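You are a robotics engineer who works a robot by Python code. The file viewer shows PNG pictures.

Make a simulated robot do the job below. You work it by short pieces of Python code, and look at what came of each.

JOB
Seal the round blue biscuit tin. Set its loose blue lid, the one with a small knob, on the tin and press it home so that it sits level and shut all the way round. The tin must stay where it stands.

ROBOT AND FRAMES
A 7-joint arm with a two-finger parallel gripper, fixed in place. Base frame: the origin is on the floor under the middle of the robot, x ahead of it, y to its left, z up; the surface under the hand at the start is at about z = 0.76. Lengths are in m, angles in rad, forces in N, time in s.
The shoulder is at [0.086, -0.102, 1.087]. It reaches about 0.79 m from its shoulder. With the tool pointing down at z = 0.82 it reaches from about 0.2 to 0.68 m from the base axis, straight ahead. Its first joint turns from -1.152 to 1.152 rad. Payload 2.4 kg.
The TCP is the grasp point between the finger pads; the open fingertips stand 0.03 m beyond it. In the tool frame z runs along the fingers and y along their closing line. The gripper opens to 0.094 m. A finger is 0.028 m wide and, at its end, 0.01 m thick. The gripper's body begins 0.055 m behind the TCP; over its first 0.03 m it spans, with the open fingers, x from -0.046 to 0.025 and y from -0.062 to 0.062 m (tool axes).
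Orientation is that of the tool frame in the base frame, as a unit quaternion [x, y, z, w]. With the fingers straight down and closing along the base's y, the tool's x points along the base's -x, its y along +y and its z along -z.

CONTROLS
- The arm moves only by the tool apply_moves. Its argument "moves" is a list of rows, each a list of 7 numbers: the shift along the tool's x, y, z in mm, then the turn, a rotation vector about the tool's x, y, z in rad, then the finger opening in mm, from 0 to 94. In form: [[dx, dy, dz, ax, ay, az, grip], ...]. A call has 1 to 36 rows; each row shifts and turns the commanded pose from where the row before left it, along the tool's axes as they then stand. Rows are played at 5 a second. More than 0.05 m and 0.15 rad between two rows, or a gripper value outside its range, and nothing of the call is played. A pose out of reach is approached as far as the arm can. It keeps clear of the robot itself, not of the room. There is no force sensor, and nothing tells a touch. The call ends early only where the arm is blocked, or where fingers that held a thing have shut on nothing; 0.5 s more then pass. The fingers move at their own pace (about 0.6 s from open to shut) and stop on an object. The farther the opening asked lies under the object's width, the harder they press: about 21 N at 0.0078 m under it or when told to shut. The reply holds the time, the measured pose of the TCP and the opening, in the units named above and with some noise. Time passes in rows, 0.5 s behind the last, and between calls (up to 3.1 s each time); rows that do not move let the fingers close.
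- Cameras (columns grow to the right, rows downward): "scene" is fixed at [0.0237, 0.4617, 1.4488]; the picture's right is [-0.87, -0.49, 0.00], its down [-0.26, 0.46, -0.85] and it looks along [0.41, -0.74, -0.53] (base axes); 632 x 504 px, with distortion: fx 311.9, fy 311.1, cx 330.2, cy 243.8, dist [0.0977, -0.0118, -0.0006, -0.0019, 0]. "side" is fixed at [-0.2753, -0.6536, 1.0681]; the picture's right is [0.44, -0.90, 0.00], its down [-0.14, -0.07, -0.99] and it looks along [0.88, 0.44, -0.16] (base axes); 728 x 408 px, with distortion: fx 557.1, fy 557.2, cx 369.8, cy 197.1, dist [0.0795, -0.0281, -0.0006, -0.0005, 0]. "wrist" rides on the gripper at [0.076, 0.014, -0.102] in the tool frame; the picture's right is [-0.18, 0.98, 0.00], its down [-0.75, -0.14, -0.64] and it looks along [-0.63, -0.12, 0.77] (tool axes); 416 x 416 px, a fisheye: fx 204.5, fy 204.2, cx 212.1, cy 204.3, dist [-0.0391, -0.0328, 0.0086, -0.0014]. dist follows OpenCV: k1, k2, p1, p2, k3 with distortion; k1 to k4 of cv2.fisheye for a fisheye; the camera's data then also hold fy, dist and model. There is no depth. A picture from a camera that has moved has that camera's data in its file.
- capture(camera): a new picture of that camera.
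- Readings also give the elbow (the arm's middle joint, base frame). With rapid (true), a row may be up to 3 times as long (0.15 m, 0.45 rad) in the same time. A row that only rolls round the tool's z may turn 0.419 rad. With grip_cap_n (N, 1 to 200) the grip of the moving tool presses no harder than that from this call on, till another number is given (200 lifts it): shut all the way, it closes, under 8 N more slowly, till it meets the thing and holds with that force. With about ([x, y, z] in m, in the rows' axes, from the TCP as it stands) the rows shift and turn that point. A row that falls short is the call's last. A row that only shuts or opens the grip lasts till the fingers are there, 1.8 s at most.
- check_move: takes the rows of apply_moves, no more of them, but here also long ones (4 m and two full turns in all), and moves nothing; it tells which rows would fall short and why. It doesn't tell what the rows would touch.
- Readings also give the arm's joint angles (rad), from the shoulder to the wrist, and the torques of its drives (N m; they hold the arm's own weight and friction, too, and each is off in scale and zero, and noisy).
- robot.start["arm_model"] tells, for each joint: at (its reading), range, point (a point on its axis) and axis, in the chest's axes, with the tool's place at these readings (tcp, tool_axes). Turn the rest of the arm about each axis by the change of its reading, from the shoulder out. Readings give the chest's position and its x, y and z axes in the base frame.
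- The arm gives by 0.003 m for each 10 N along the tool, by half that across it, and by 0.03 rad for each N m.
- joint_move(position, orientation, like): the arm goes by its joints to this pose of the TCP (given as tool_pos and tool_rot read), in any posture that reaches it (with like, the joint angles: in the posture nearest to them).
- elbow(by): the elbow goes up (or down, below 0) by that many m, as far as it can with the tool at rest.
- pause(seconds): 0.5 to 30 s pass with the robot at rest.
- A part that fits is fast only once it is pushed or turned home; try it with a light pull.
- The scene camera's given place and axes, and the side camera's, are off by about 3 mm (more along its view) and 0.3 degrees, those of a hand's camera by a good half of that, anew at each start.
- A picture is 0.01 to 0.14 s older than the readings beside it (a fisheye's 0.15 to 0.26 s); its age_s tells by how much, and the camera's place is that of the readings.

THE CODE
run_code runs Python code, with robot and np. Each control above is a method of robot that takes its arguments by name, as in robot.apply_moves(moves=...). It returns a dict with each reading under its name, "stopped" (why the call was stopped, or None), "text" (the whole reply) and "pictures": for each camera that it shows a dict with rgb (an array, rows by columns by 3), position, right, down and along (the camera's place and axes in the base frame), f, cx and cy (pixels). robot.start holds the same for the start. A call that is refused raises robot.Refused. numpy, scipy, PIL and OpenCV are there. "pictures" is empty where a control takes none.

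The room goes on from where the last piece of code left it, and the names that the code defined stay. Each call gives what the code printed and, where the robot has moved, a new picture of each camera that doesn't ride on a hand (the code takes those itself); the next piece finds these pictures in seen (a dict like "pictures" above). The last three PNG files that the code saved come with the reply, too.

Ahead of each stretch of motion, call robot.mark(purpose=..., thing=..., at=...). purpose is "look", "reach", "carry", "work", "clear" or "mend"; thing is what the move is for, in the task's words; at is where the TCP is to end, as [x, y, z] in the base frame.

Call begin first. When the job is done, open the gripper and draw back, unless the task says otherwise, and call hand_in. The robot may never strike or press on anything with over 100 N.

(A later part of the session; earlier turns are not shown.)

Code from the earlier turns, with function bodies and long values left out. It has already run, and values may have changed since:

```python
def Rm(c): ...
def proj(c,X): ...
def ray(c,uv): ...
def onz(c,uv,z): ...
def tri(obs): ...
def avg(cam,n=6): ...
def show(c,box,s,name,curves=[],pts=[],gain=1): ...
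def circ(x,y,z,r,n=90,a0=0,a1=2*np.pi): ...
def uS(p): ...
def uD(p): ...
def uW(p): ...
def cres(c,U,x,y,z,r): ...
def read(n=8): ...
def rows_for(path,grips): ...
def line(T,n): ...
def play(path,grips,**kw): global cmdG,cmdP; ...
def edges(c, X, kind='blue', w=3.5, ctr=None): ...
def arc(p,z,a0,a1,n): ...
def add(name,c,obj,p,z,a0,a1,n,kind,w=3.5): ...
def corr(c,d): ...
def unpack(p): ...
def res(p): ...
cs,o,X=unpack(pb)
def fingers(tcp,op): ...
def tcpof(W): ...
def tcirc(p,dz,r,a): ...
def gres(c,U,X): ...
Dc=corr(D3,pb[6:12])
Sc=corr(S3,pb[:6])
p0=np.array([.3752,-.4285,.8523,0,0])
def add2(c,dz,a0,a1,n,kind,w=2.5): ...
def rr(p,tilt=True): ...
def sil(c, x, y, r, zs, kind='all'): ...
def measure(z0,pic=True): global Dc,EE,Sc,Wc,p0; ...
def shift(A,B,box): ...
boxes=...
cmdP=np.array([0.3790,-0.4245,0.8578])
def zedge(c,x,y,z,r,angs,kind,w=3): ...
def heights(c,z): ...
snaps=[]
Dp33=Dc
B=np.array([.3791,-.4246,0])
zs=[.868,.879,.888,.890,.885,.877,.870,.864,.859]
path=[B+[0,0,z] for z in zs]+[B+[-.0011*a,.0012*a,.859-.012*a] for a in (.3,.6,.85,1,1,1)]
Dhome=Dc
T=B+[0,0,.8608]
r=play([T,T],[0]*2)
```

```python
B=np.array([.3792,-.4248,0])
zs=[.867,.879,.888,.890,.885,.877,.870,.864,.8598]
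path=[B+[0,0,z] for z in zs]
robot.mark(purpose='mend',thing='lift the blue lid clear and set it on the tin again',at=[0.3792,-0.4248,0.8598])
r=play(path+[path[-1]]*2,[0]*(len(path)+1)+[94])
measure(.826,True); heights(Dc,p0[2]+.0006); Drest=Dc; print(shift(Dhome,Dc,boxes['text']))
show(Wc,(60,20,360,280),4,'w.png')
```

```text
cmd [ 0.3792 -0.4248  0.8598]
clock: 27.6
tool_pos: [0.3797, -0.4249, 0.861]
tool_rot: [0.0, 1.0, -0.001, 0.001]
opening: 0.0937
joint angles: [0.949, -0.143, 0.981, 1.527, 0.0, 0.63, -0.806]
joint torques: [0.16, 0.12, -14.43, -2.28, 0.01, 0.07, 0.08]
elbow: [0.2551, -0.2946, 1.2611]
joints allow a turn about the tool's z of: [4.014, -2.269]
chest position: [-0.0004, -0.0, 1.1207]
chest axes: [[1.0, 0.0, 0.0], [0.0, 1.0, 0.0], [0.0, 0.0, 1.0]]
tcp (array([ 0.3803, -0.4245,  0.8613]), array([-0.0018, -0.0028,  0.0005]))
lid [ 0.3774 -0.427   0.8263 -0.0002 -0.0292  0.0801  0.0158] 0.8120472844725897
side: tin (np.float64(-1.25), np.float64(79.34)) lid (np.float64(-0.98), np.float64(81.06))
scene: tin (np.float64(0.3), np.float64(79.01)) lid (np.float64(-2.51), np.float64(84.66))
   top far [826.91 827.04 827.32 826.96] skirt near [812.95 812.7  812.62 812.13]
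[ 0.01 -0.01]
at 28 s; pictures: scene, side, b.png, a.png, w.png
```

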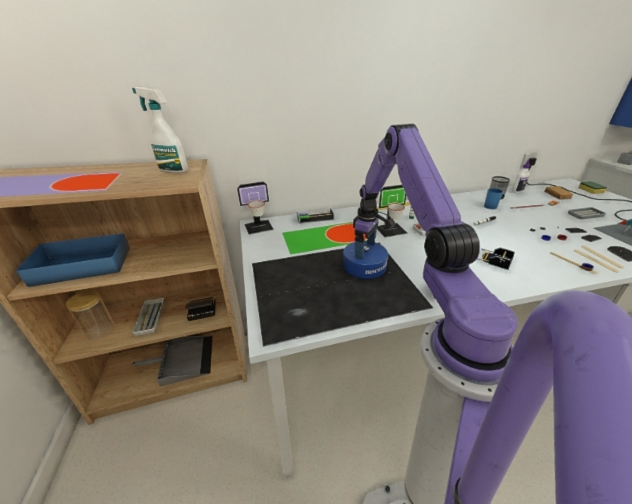

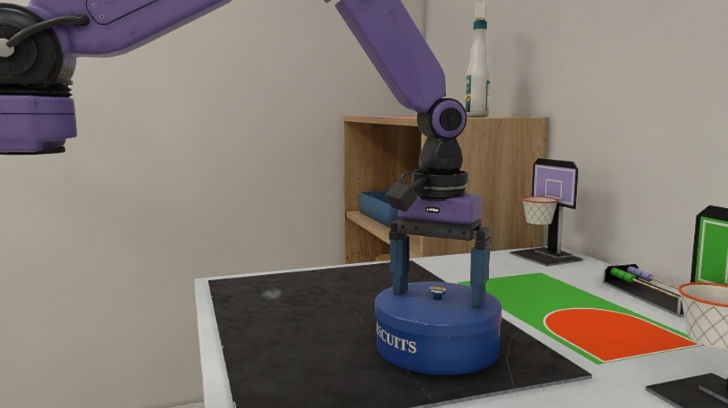

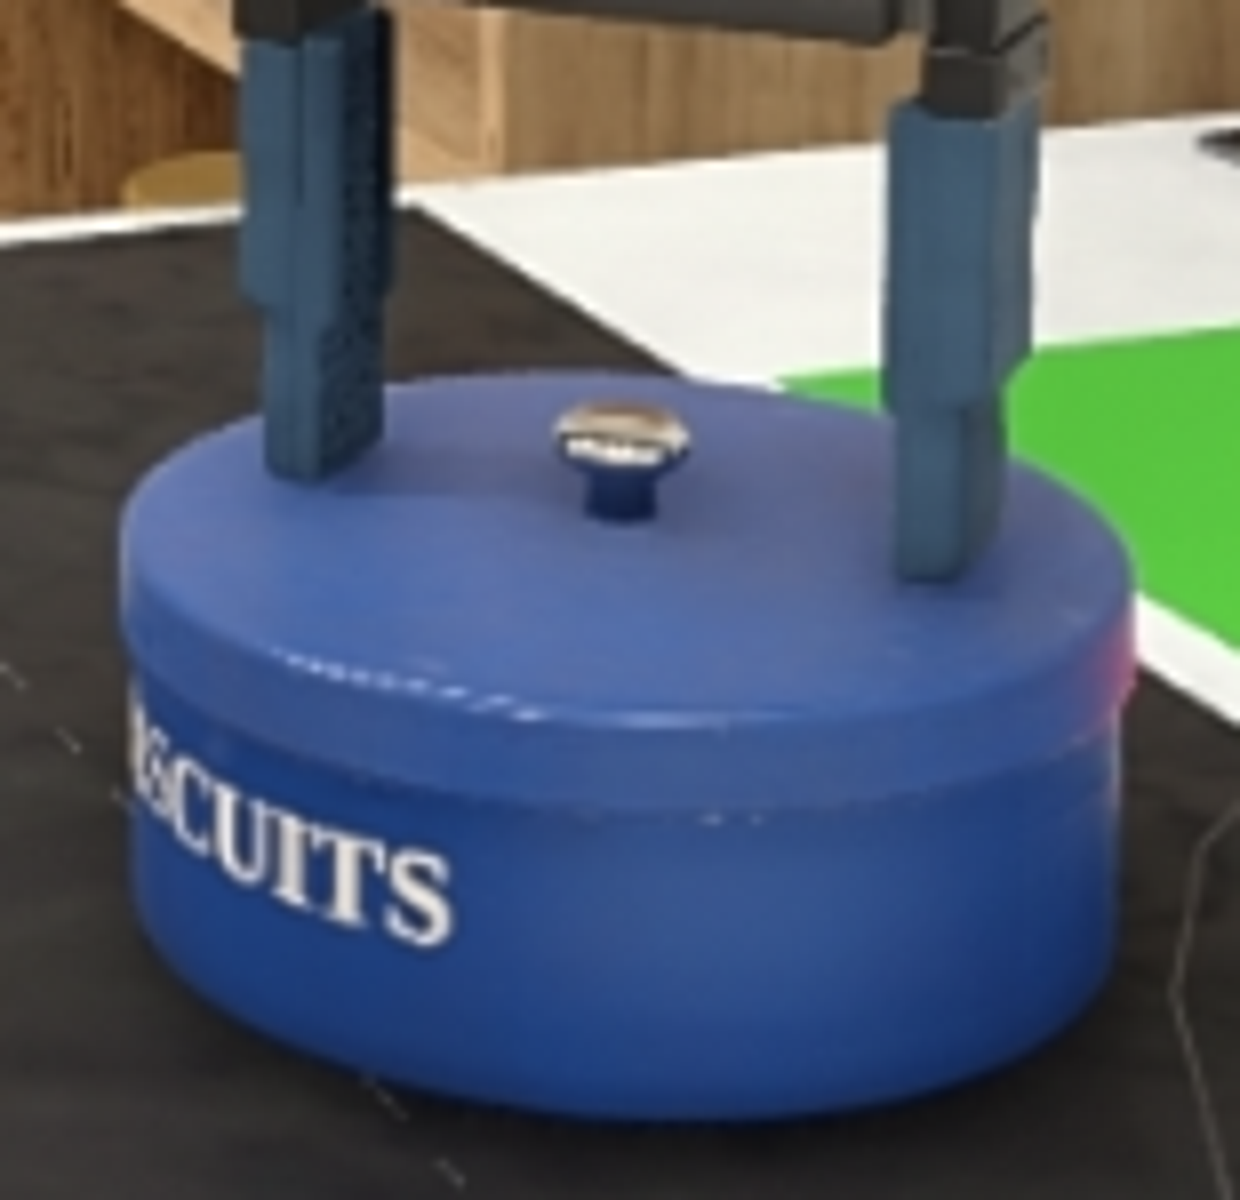

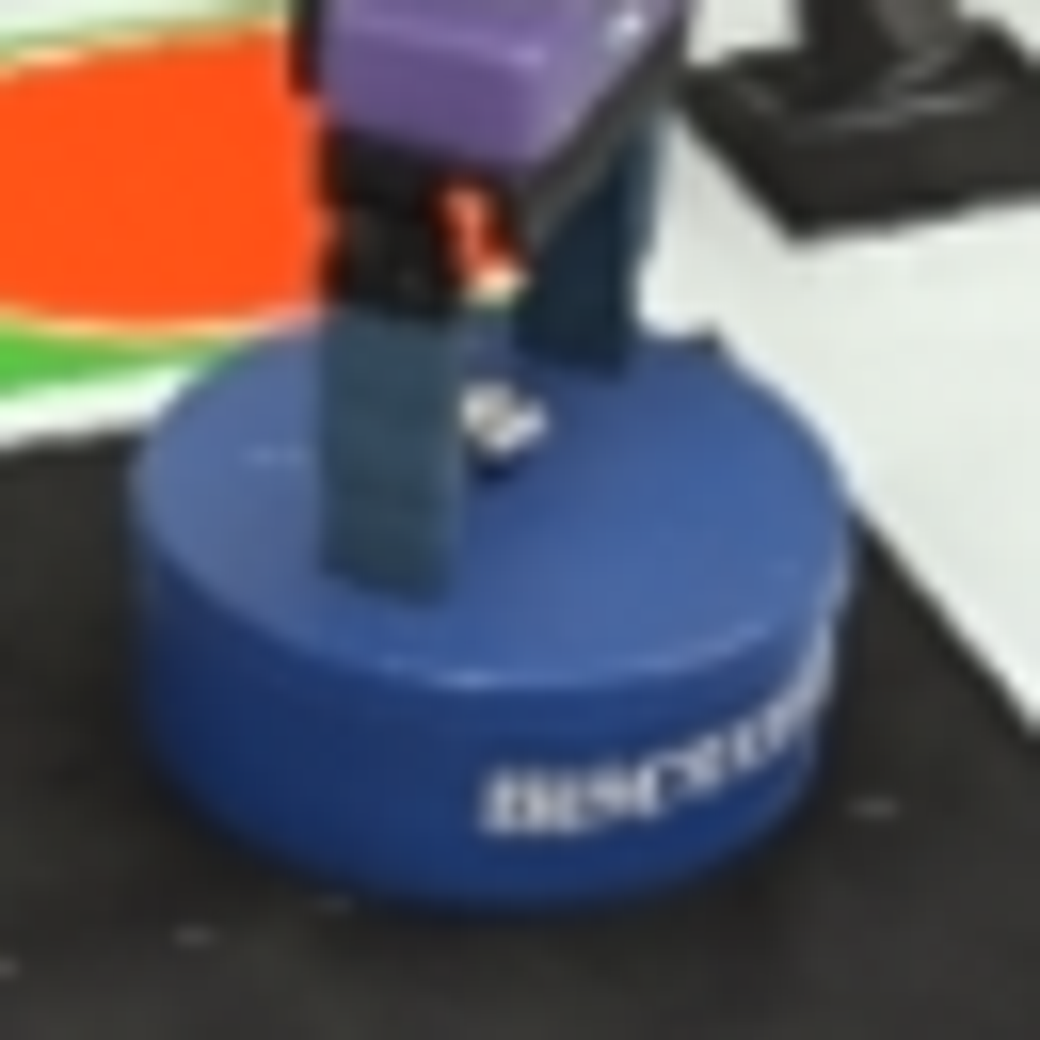

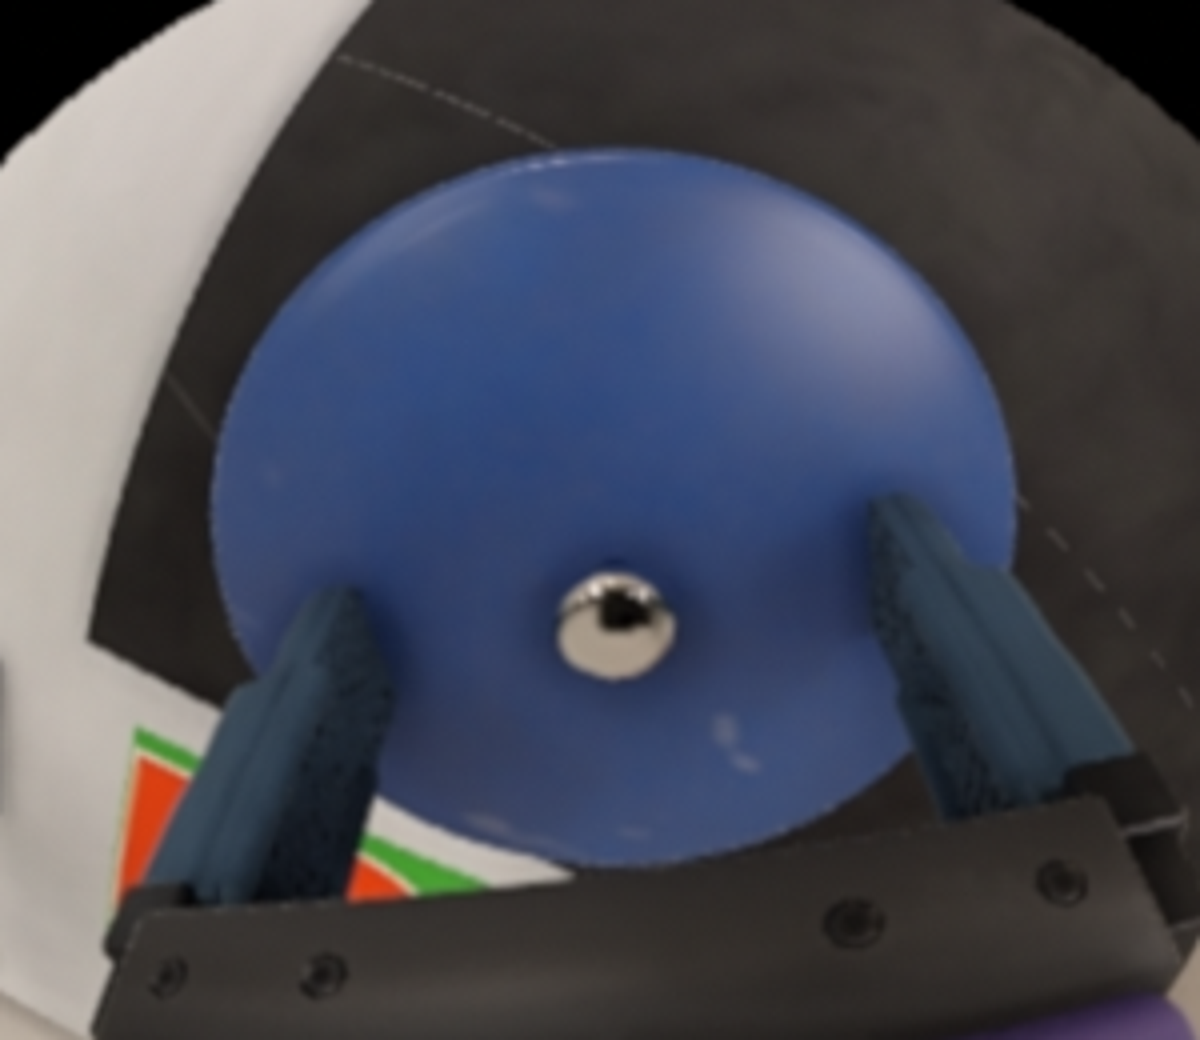

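```python
path=[B+[-.0011*a,.0010*a,.8598-.0135*a] for a in (.2,.4,.6,.8,.92,1,1,1,1,1)]
robot.mark(purpose='work',thing='press the blue lid home on the tin',at=[0.379,-0.4248,0.857])
r=play(path,[94]*len(path))
measure(.8255,True); heights(Dc,.8257); print(shift(Drest,Dc,boxes['text']))
```

```text
cmd [ 0.3781 -0.4238  0.8463]
clock: 29.7
tool_pos: [0.3808, -0.4256, 0.8586]
tool_rot: [0.0, 1.0, 0.0, 0.001]
opening: 0.0937
joint angles: [0.948, -0.14, 0.988, 1.52, 0.0, 0.634, -0.808]
joint torques: [-0.04, 0.09, 1.6, 0.42, 0.06, -1.03, 0.05]
elbow: [0.2583, -0.296, 1.2563]
joints allow a turn about the tool's z of: [4.014, -2.269]
chest position: [-0.0007, 0.0003, 1.1207]
chest axes: [[1.0, 0.0, 0.0003], [0.0, 1.0, -0.0003], [-0.0003, 0.0003, 1.0]]
tcp (array([ 0.3808, -0.4252,  0.8592]), array([-0.0005, -0.0021, -0.0011]))
lid [ 0.3791 -0.4273  0.8261  0.0011 -0.0092  0.0801  0.0158] 0.8336172481435963
side: tin (np.float64(-1.83), np.float64(79.13)) lid (np.float64(-1.21), np.float64(81.02))
scene: tin (np.float64(0.33), np.float64(79.01)) lid (np.float64(-3.13), np.float64(83.49))
   top far [827.07 826.69 826.72 826.6 ] skirt near [813.03 812.69 812.55 811.98]
[0.41 0.1 ]
at 30 s; pictures: scene, side, b.png, a.png
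```

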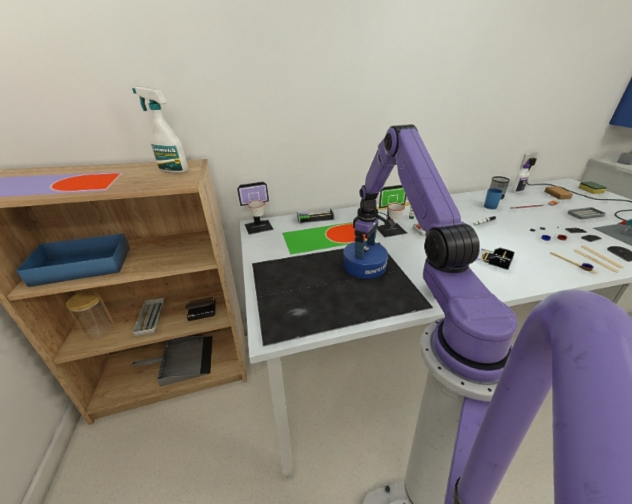

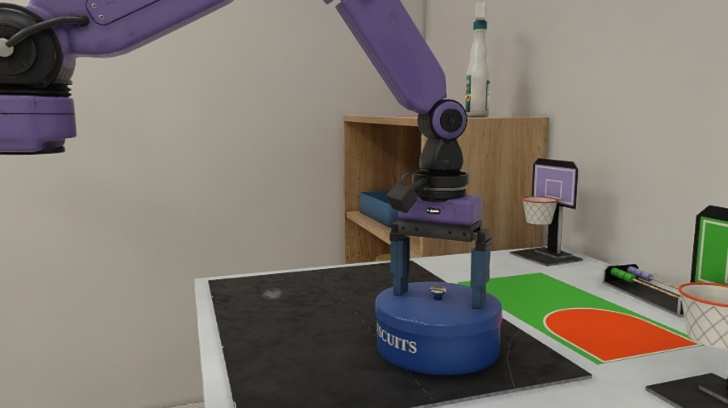

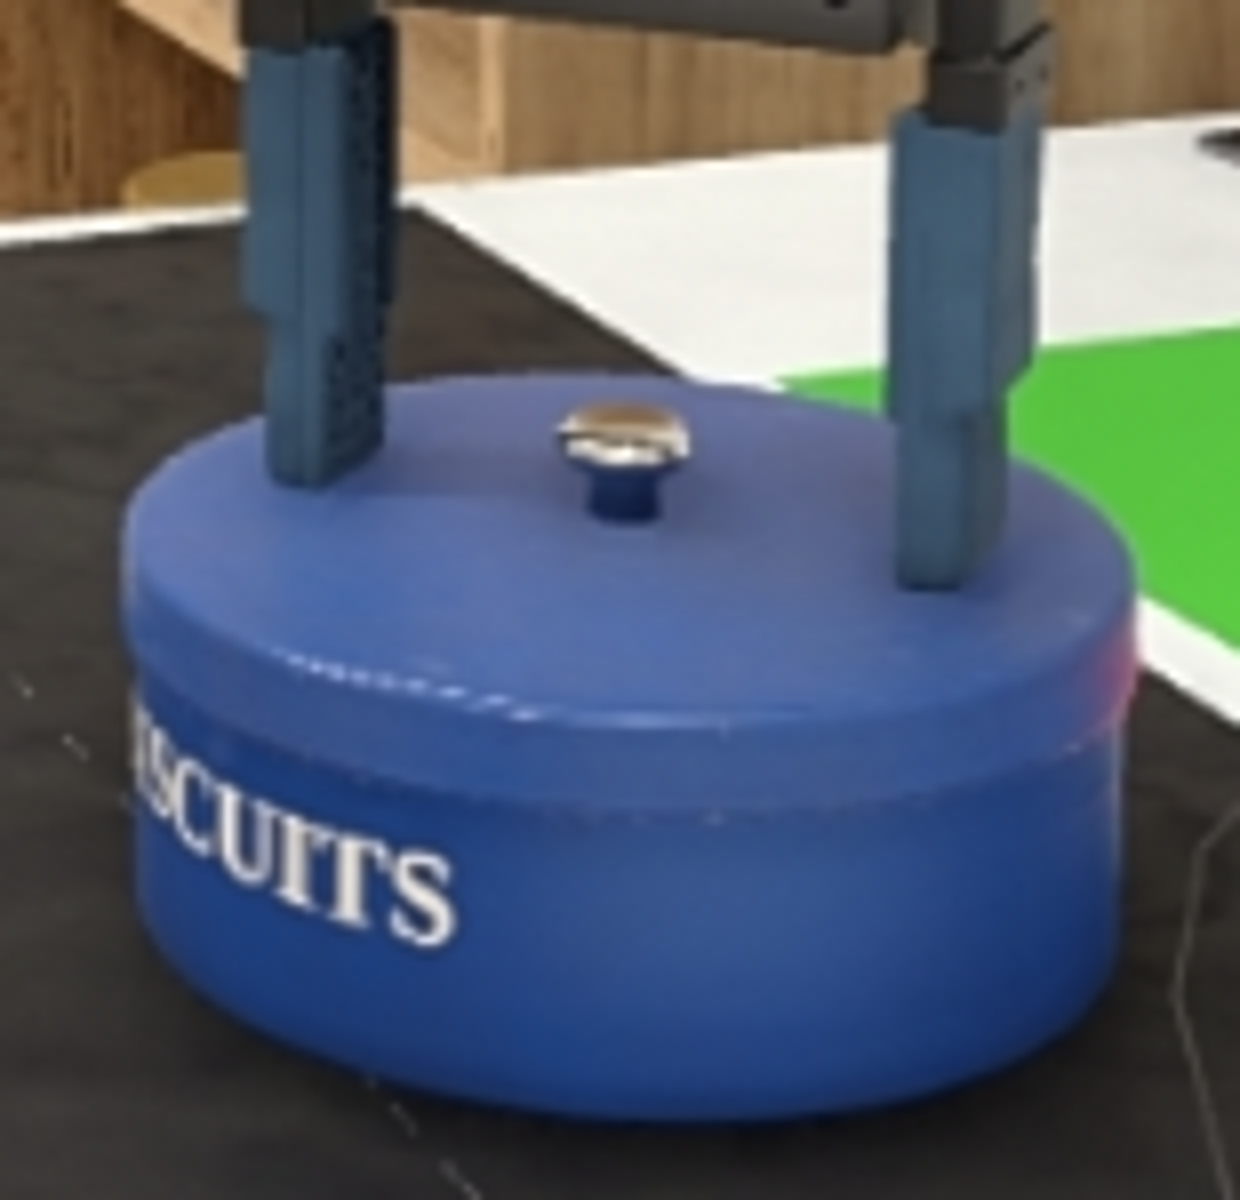

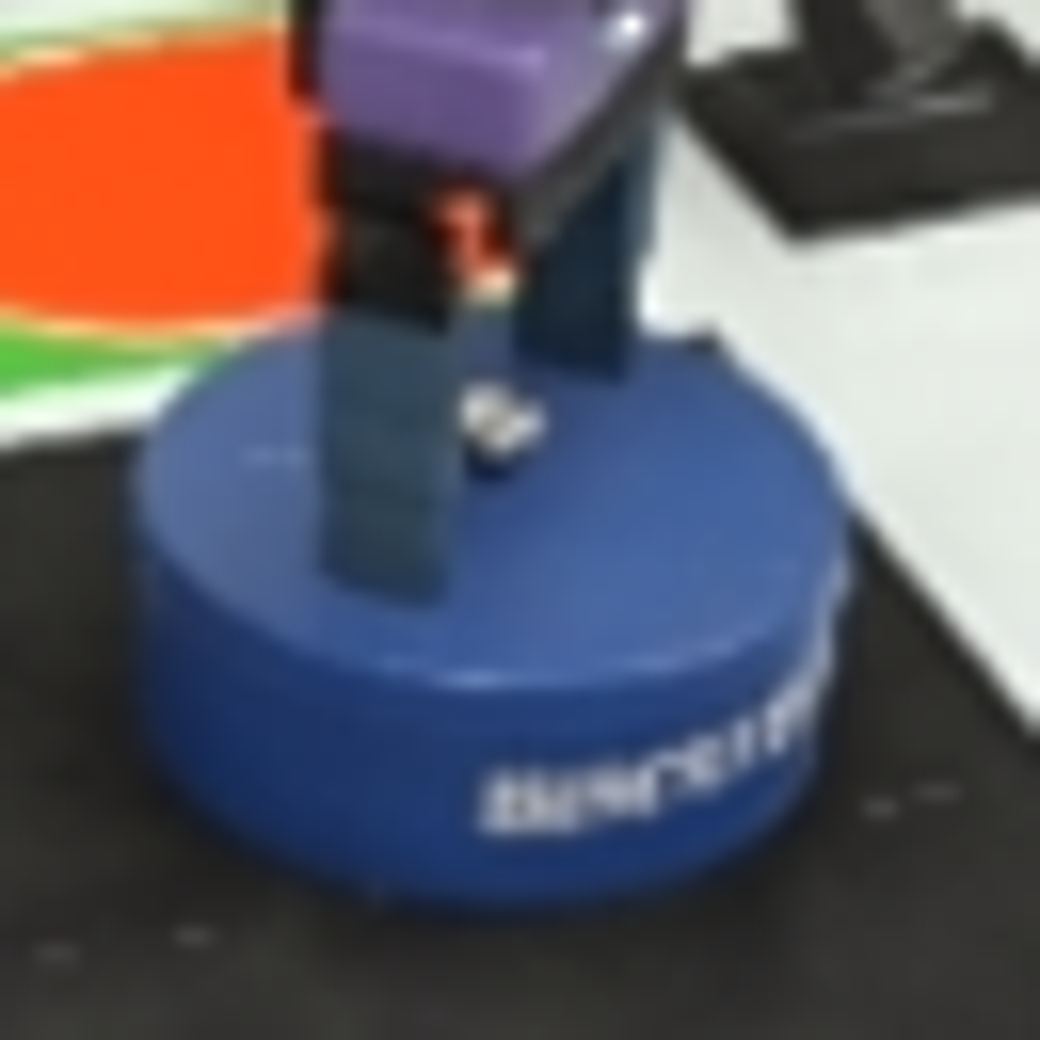

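```python
Dtwo=Dc
B=np.array([.3793,-.4251,0])
T=B+[0,0,.8600]
robot.mark(purpose='reach',thing='knob of the blue lid',at=[float(v) for v in T])
r=play(line(T,5)+[T],[94]*5+[0])
measure(.8265,False); heights(Dc,.8268); Dgrip=Dc; print(shift(Dtwo,Dc,boxes['text']))
```

```text
cmd [ 0.3793 -0.4251  0.86  ]
clock: 31.6
tool_pos: [0.3812, -0.4252, 0.8613]
tool_rot: [0.0, 1.0, 0.0, -0.001]
opening: 0.0198
joint angles: [0.946, -0.138, 0.984, 1.52, -0.002, 0.637, -0.806]
joint torques: [-1.11, -0.27, -14.59, -2.28, 0.21, -0.09, 0.05]
elbow: [0.2573, -0.2951, 1.2626]
joints allow a turn about the tool's z of: [4.014, -2.269]
chest position: [-0.0004, -0.0, 1.1207]
chest axes: [[1.0, 0.0, 0.0], [0.0, 1.0, 0.0], [0.0, 0.0, 1.0]]
tcp (array([ 0.3798, -0.4242,  0.8613]), array([ 0.0012,  0.001 , -0.0007]))
lid [ 0.379  -0.4276  0.8264  0.0041 -0.0109  0.0802  0.0158] 0.5371378185575275
side: tin (np.float64(-1.96), np.float64(79.12)) lid (np.float64(-1.27), np.float64(81.08))
scene: tin (np.float64(0.59), np.float64(78.83)) lid (np.float64(-3.04), np.float64(84.02))
   top far [827.35 827.38 827.21 826.91] skirt near [813.46 812.98 812.58 812.25]
[ 0.19 -0.26]
at 32 s; pictures: scene, side
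```

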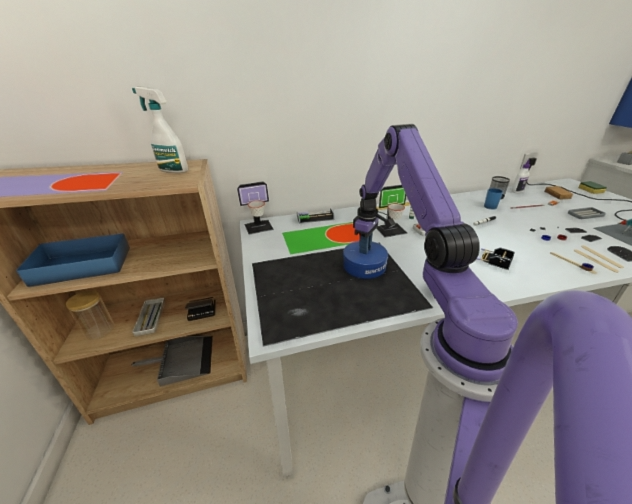

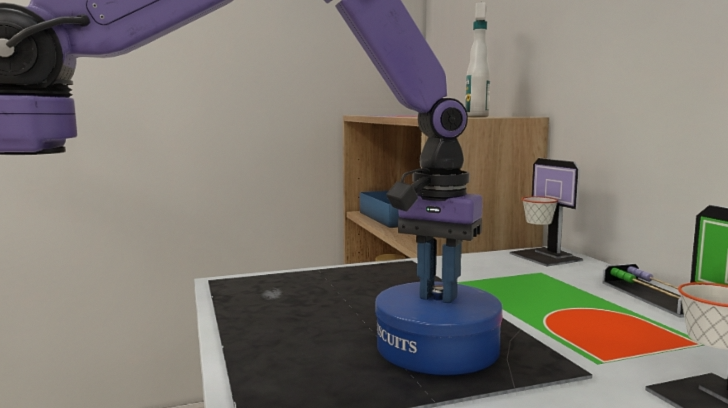

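```python
B=np.array([.3794,-.4257,0])
T=B+[0,0,.8622]
robot.mark(purpose='work',thing='light pull on the blue lid to check the fit',at=[float(v) for v in T])
r=play(line(T,3),[0]*3)
measure(.829,True); heights(Dc,p0[2]+.0006); Dpull4=Dc; print(shift(Dgrip,Dc,boxes['text']),shift(Dgrip,Dc,boxes['bottom']))
```

```text
cmd [ 0.3794 -0.4257  0.8622]
clock: 32.6
tool_pos: [0.3823, -0.4262, 0.8622]
tool_rot: [0.0, 1.0, 0.0, -0.001]
opening: 0.0194
joint angles: [0.944, -0.138, 0.983, 1.517, 0.0, 0.644, -0.806]
joint torques: [-0.18, 0.24, -15.04, -2.89, 0.05, -0.05, 0.03]
elbow: [0.2558, -0.2939, 1.263]
joints allow a turn about the tool's z of: [4.014, -2.269]
chest position: [-0.0004, -0.0, 1.1207]
chest axes: [[1.0, 0.0, 0.0], [0.0, 1.0, 0.0], [0.0, 0.0, 1.0]]
tcp (array([ 0.3814, -0.4262,  0.8637]), array([-0.0002,  0.0013, -0.0018]))
lid [ 0.3792 -0.4279  0.8278  0.0067 -0.0197  0.0802  0.0158] 0.5539676421326876
side: tin (np.float64(-1.9), np.float64(79.06)) lid (np.float64(-1.94), np.float64(80.84))
scene: tin (np.float64(1.58), np.float64(78.39)) lid (np.float64(-1.68), np.float64(84.67))
   top far [829.4  829.44 829.28 828.56] skirt near [815.57 815.06 814.5  813.82]
[-0.02 -0.17] [ 0.02 -0.1 ]
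at 33 s; pictures: scene, side, b.png, a.png
```

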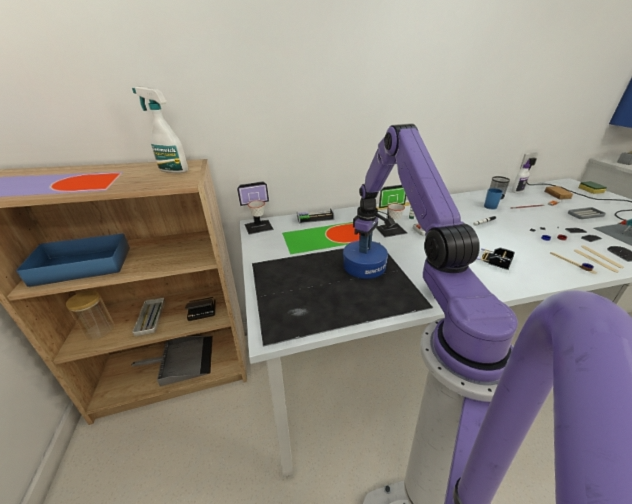

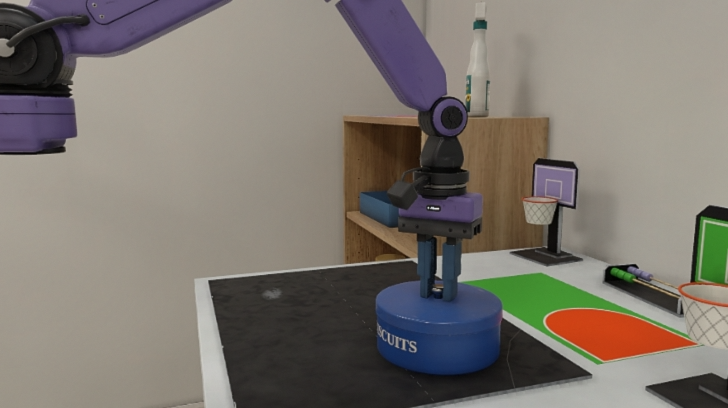

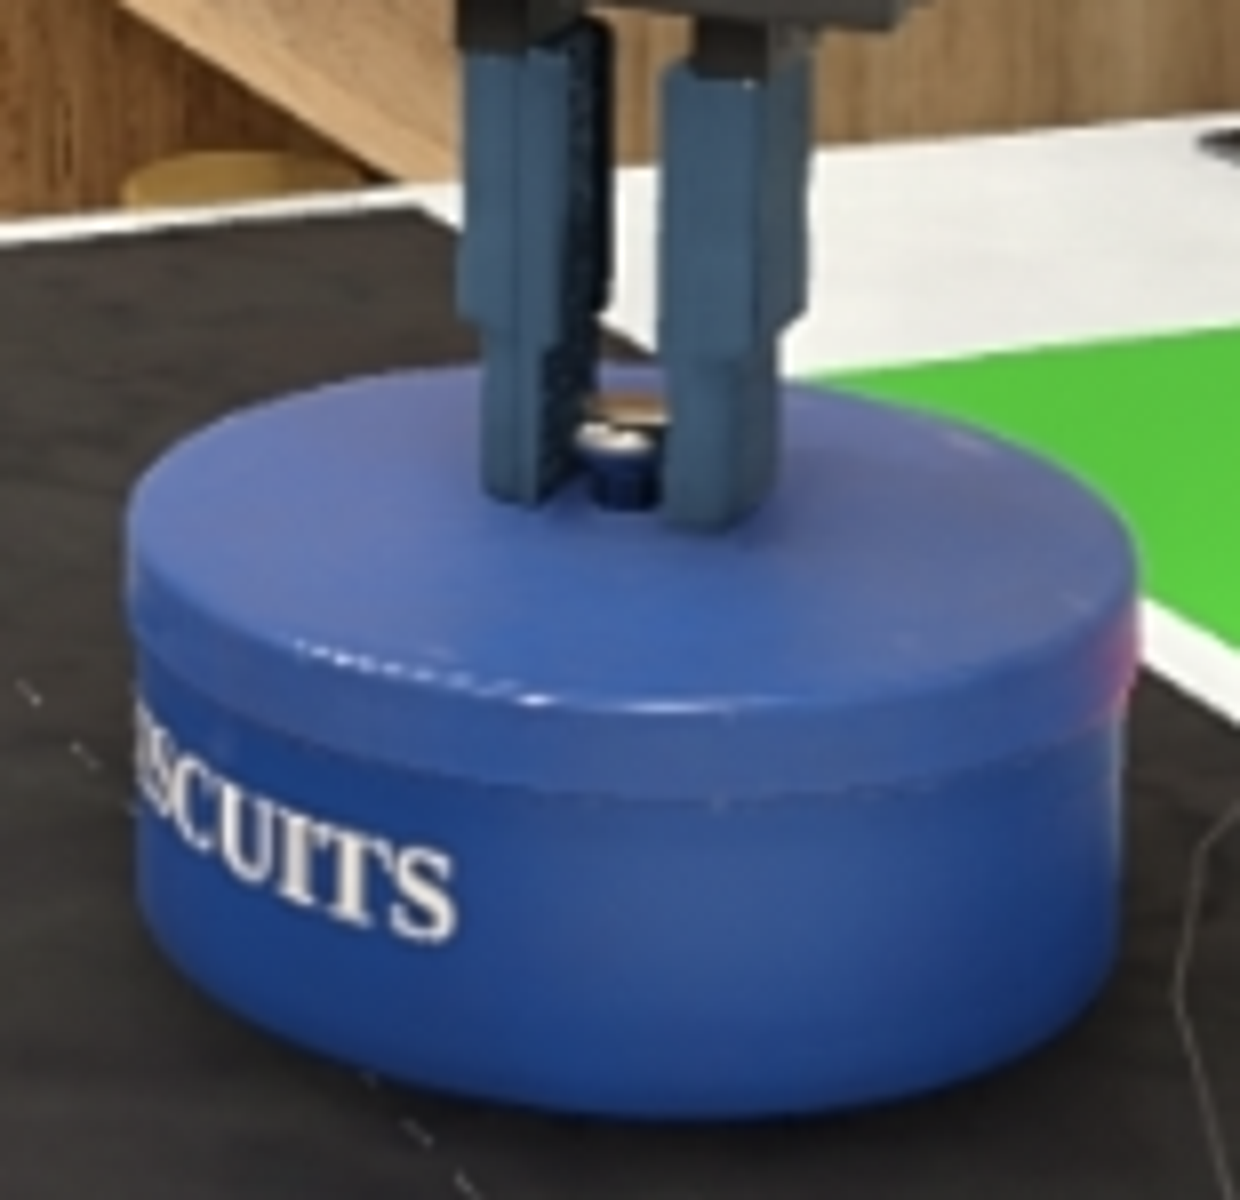

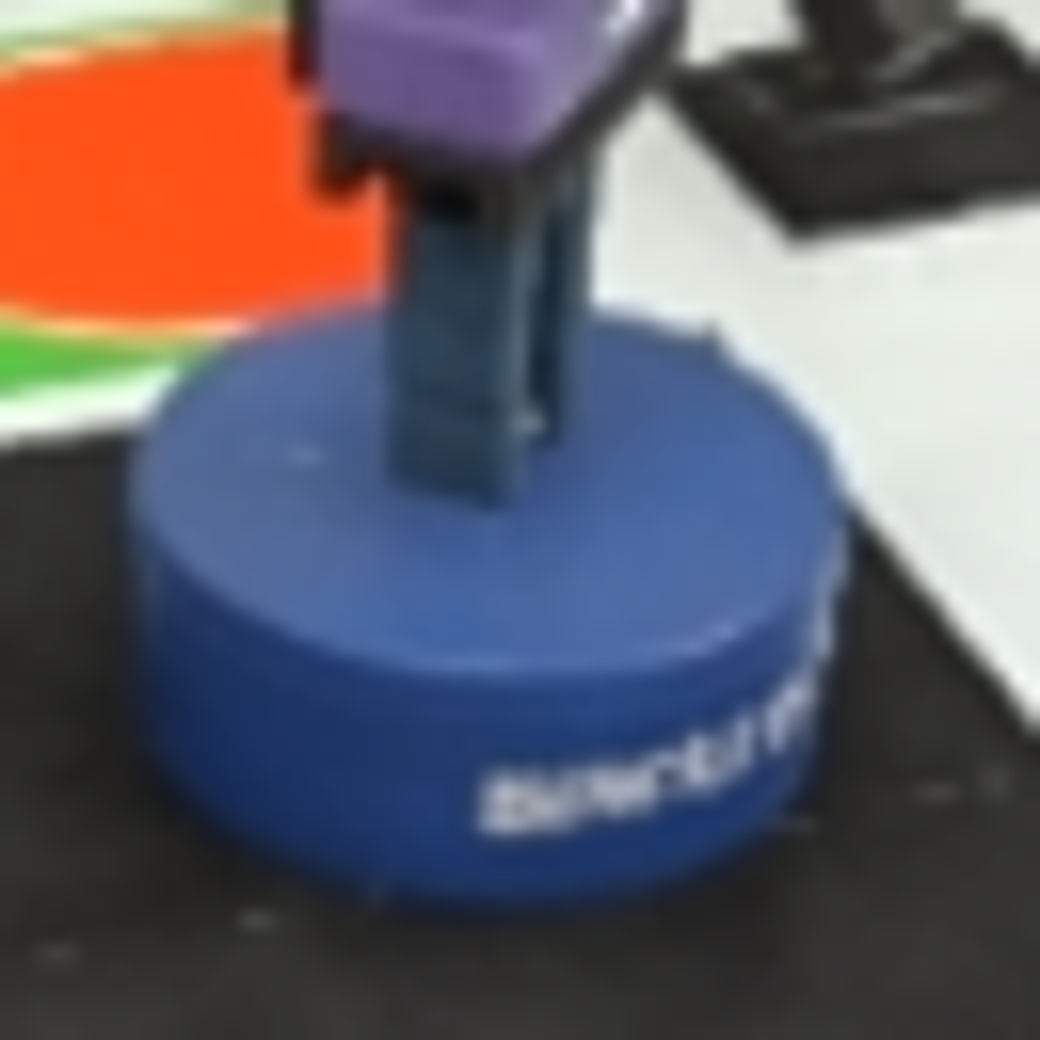

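```python
B=np.array([.3788,-.4256,0])
T=B+[0,0,.889]
robot.mark(purpose='mend',thing='lift the freed blue lid clear of the tin',at=[float(v) for v in T])
r=play(line(T,4),[0]*4)
measure(.855,True); print(shift(cs['D'],Dc,(380,336,420,358)),shift(cs['S'],Sc,(360,264,390,281)))
```

```text
cmd [ 0.3788 -0.4256  0.889 ]
clock: 33.6
tool_pos: [0.3812, -0.4271, 0.8889]
tool_rot: [0.0, 1.0, 0.0, 0.0]
opening: 0.0194
joint angles: [0.944, -0.134, 0.911, 1.538, 0.0, 0.693, -0.81]
joint torques: [0.19, 0.17, -14.43, -2.3, 0.03, 0.09, 0.04]
elbow: [0.2474, -0.287, 1.2749]
joints allow a turn about the tool's z of: [4.014, -2.269]
chest position: [-0.0004, -0.0, 1.1207]
chest axes: [[1.0, 0.0, 0.0], [0.0, 1.0, 0.0], [0.0, 0.0, 1.0]]
tcp (array([ 0.3806, -0.4267,  0.8903]), array([-0.001 , -0.0008, -0.0004]))
lid [ 0.3781 -0.4292  0.8555  0.0132 -0.0186  0.08    0.0158] 0.7915926094158091
side: tin (np.float64(-1.9), np.float64(79.06)) lid (np.float64(-2.51), np.float64(81.41))
scene: tin (np.float64(1.56), np.float64(78.12)) lid (np.float64(0.7), np.float64(79.66))
[ 1.75 -0.49] [-0.74 -0.19]
at 34 s; pictures: scene, side, b.png, a.png
```

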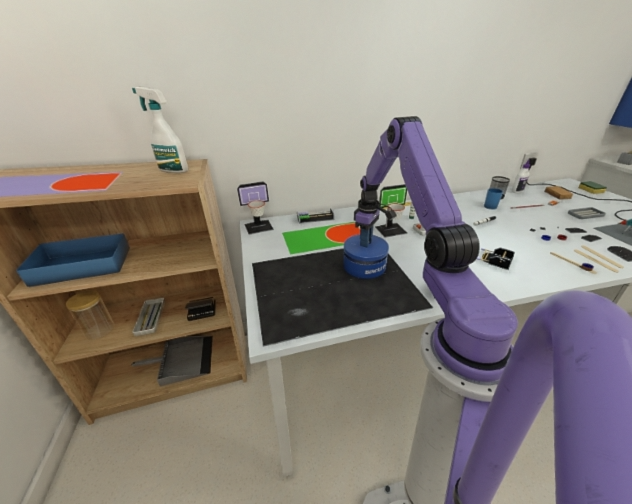

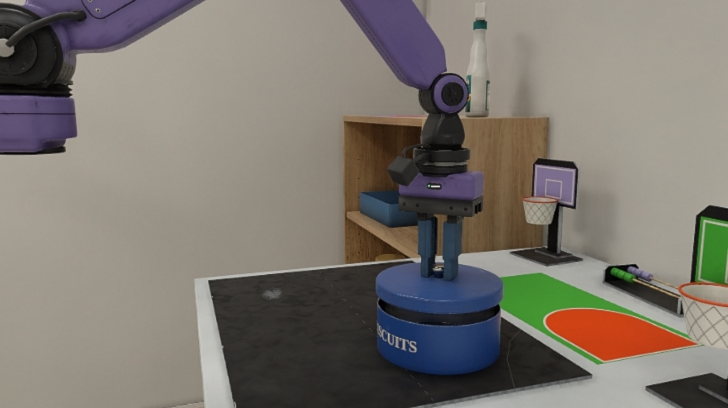

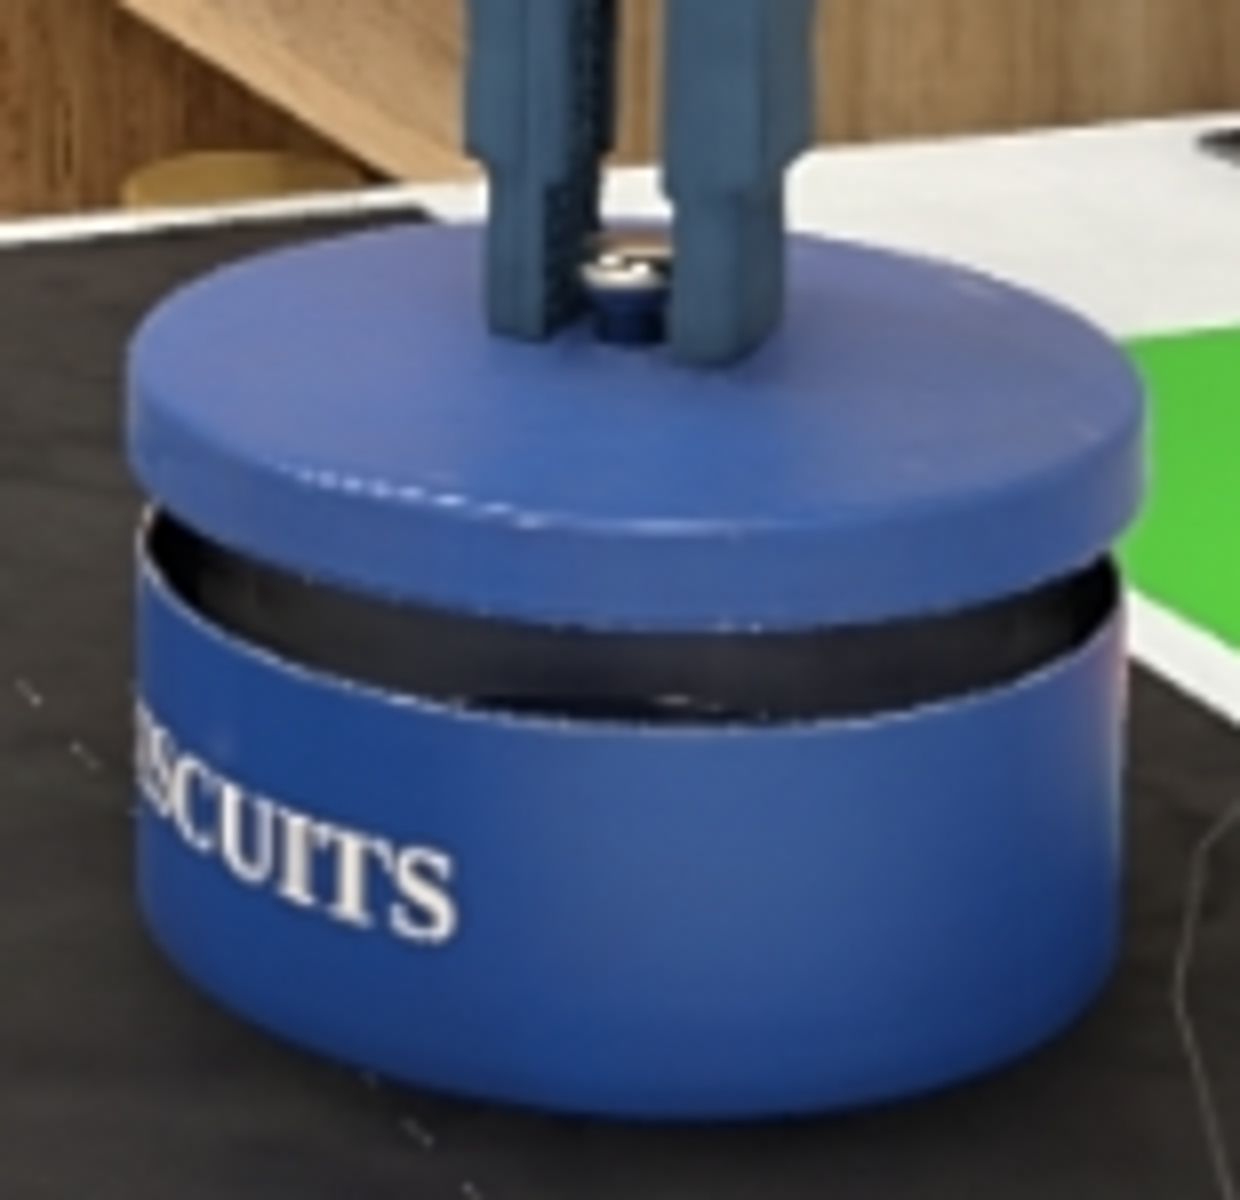

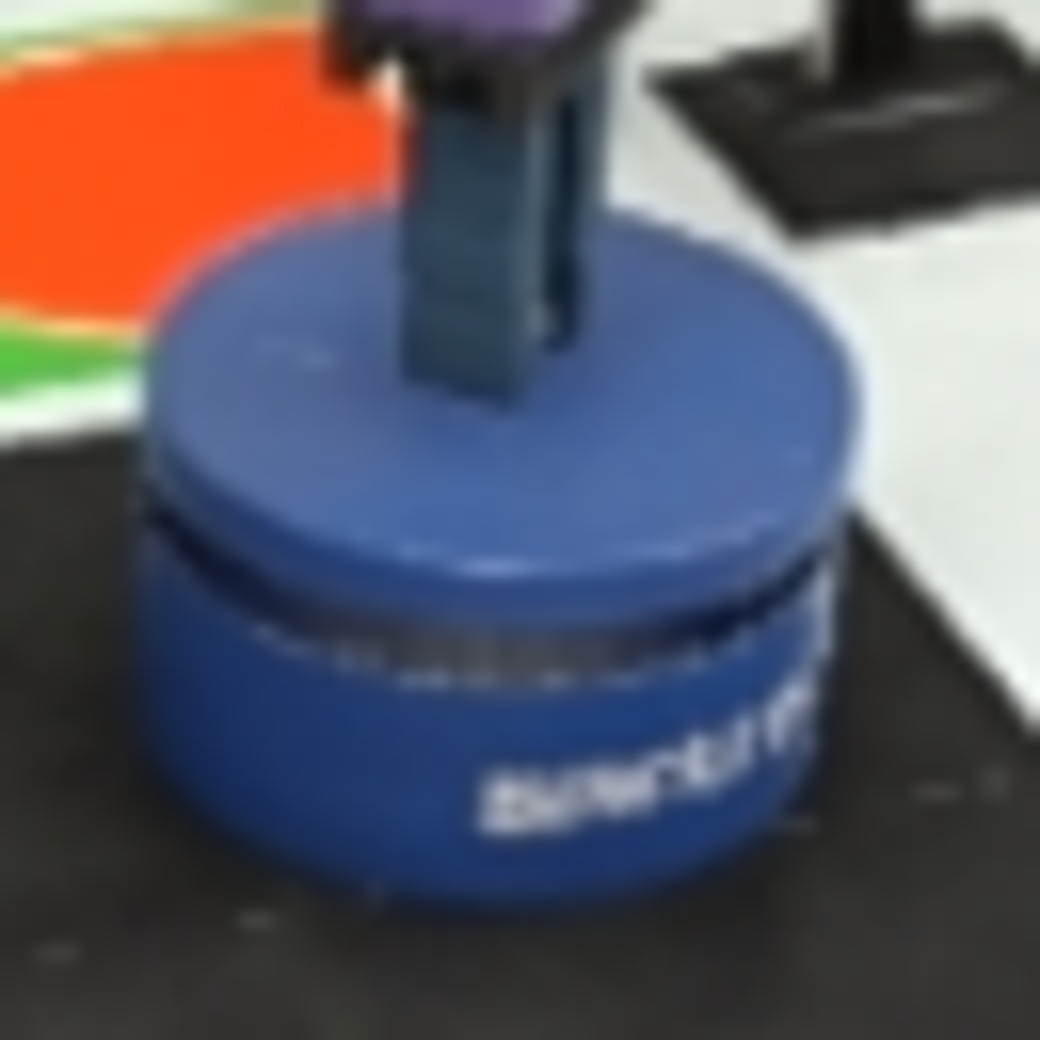

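```python
B=np.array([.3792,-.4253,0])
zs=[.885,.877,.870,.864,.8593]
path=[B+[0,0,z] for z in zs]+[B+[-.0013*a,.0013*a,.8593-.012*a] for a in (.3,.6,.85,1,1,1,1,1)]
robot.mark(purpose='work',thing='press the blue lid home on the tin',at=[0.3792,-0.4253,0.859])
r=play(path,[0]*len(path))
tx,ty=.3793,-.4278
measure(.8255,True); heights(Dc,.8257); Dp5=Dc; print(shift(Dgrip,Dc,boxes['text']))
print('loose reference'); heights(Dgrip,.8268)
```

```text
cmd [ 0.3779 -0.424   0.8473]
clock: 36.3
tool_pos: [0.3808, -0.4251, 0.86]
tool_rot: [0.0, 1.0, -0.002, 0.001]
opening: 0.0198
joint angles: [0.939, -0.129, 0.99, 1.52, 0.0, 0.63, -0.81]
joint torques: [0.64, 0.34, 0.21, 0.7, -0.03, -0.59, 0.09]
elbow: [0.2561, -0.2939, 1.2593]
joints allow a turn about the tool's z of: [4.014, -2.269]
chest position: [-0.0007, 0.0003, 1.1207]
chest axes: [[1.0, 0.0, 0.0003], [0.0, 1.0, -0.0003], [-0.0003, 0.0003, 1.0]]
tcp (array([ 0.3797, -0.4261,  0.86  ]), array([-0.0027, -0.0027, -0.0024]))
lid [ 0.3794 -0.4285  0.825   0.0062 -0.0103  0.0801  0.0158] 0.5123431339400921
side: tin (np.float64(-0.75), np.float64(79.23)) lid (np.float64(-0.76), np.float64(81.09))
scene: tin (np.float64(-0.01), np.float64(78.27)) lid (np.float64(-0.08), np.float64(81.77))
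   top far [825.47 825.65 825.78 825.45] skirt near [811.48 811.23 810.82 809.63]
[0.4  0.07]
loose reference
   top far [826.41 826.72 827.15 827.16] skirt near [812.32 812.25 812.32 812.24]
at 36 s; pictures: scene, side, b.png, a.png
```

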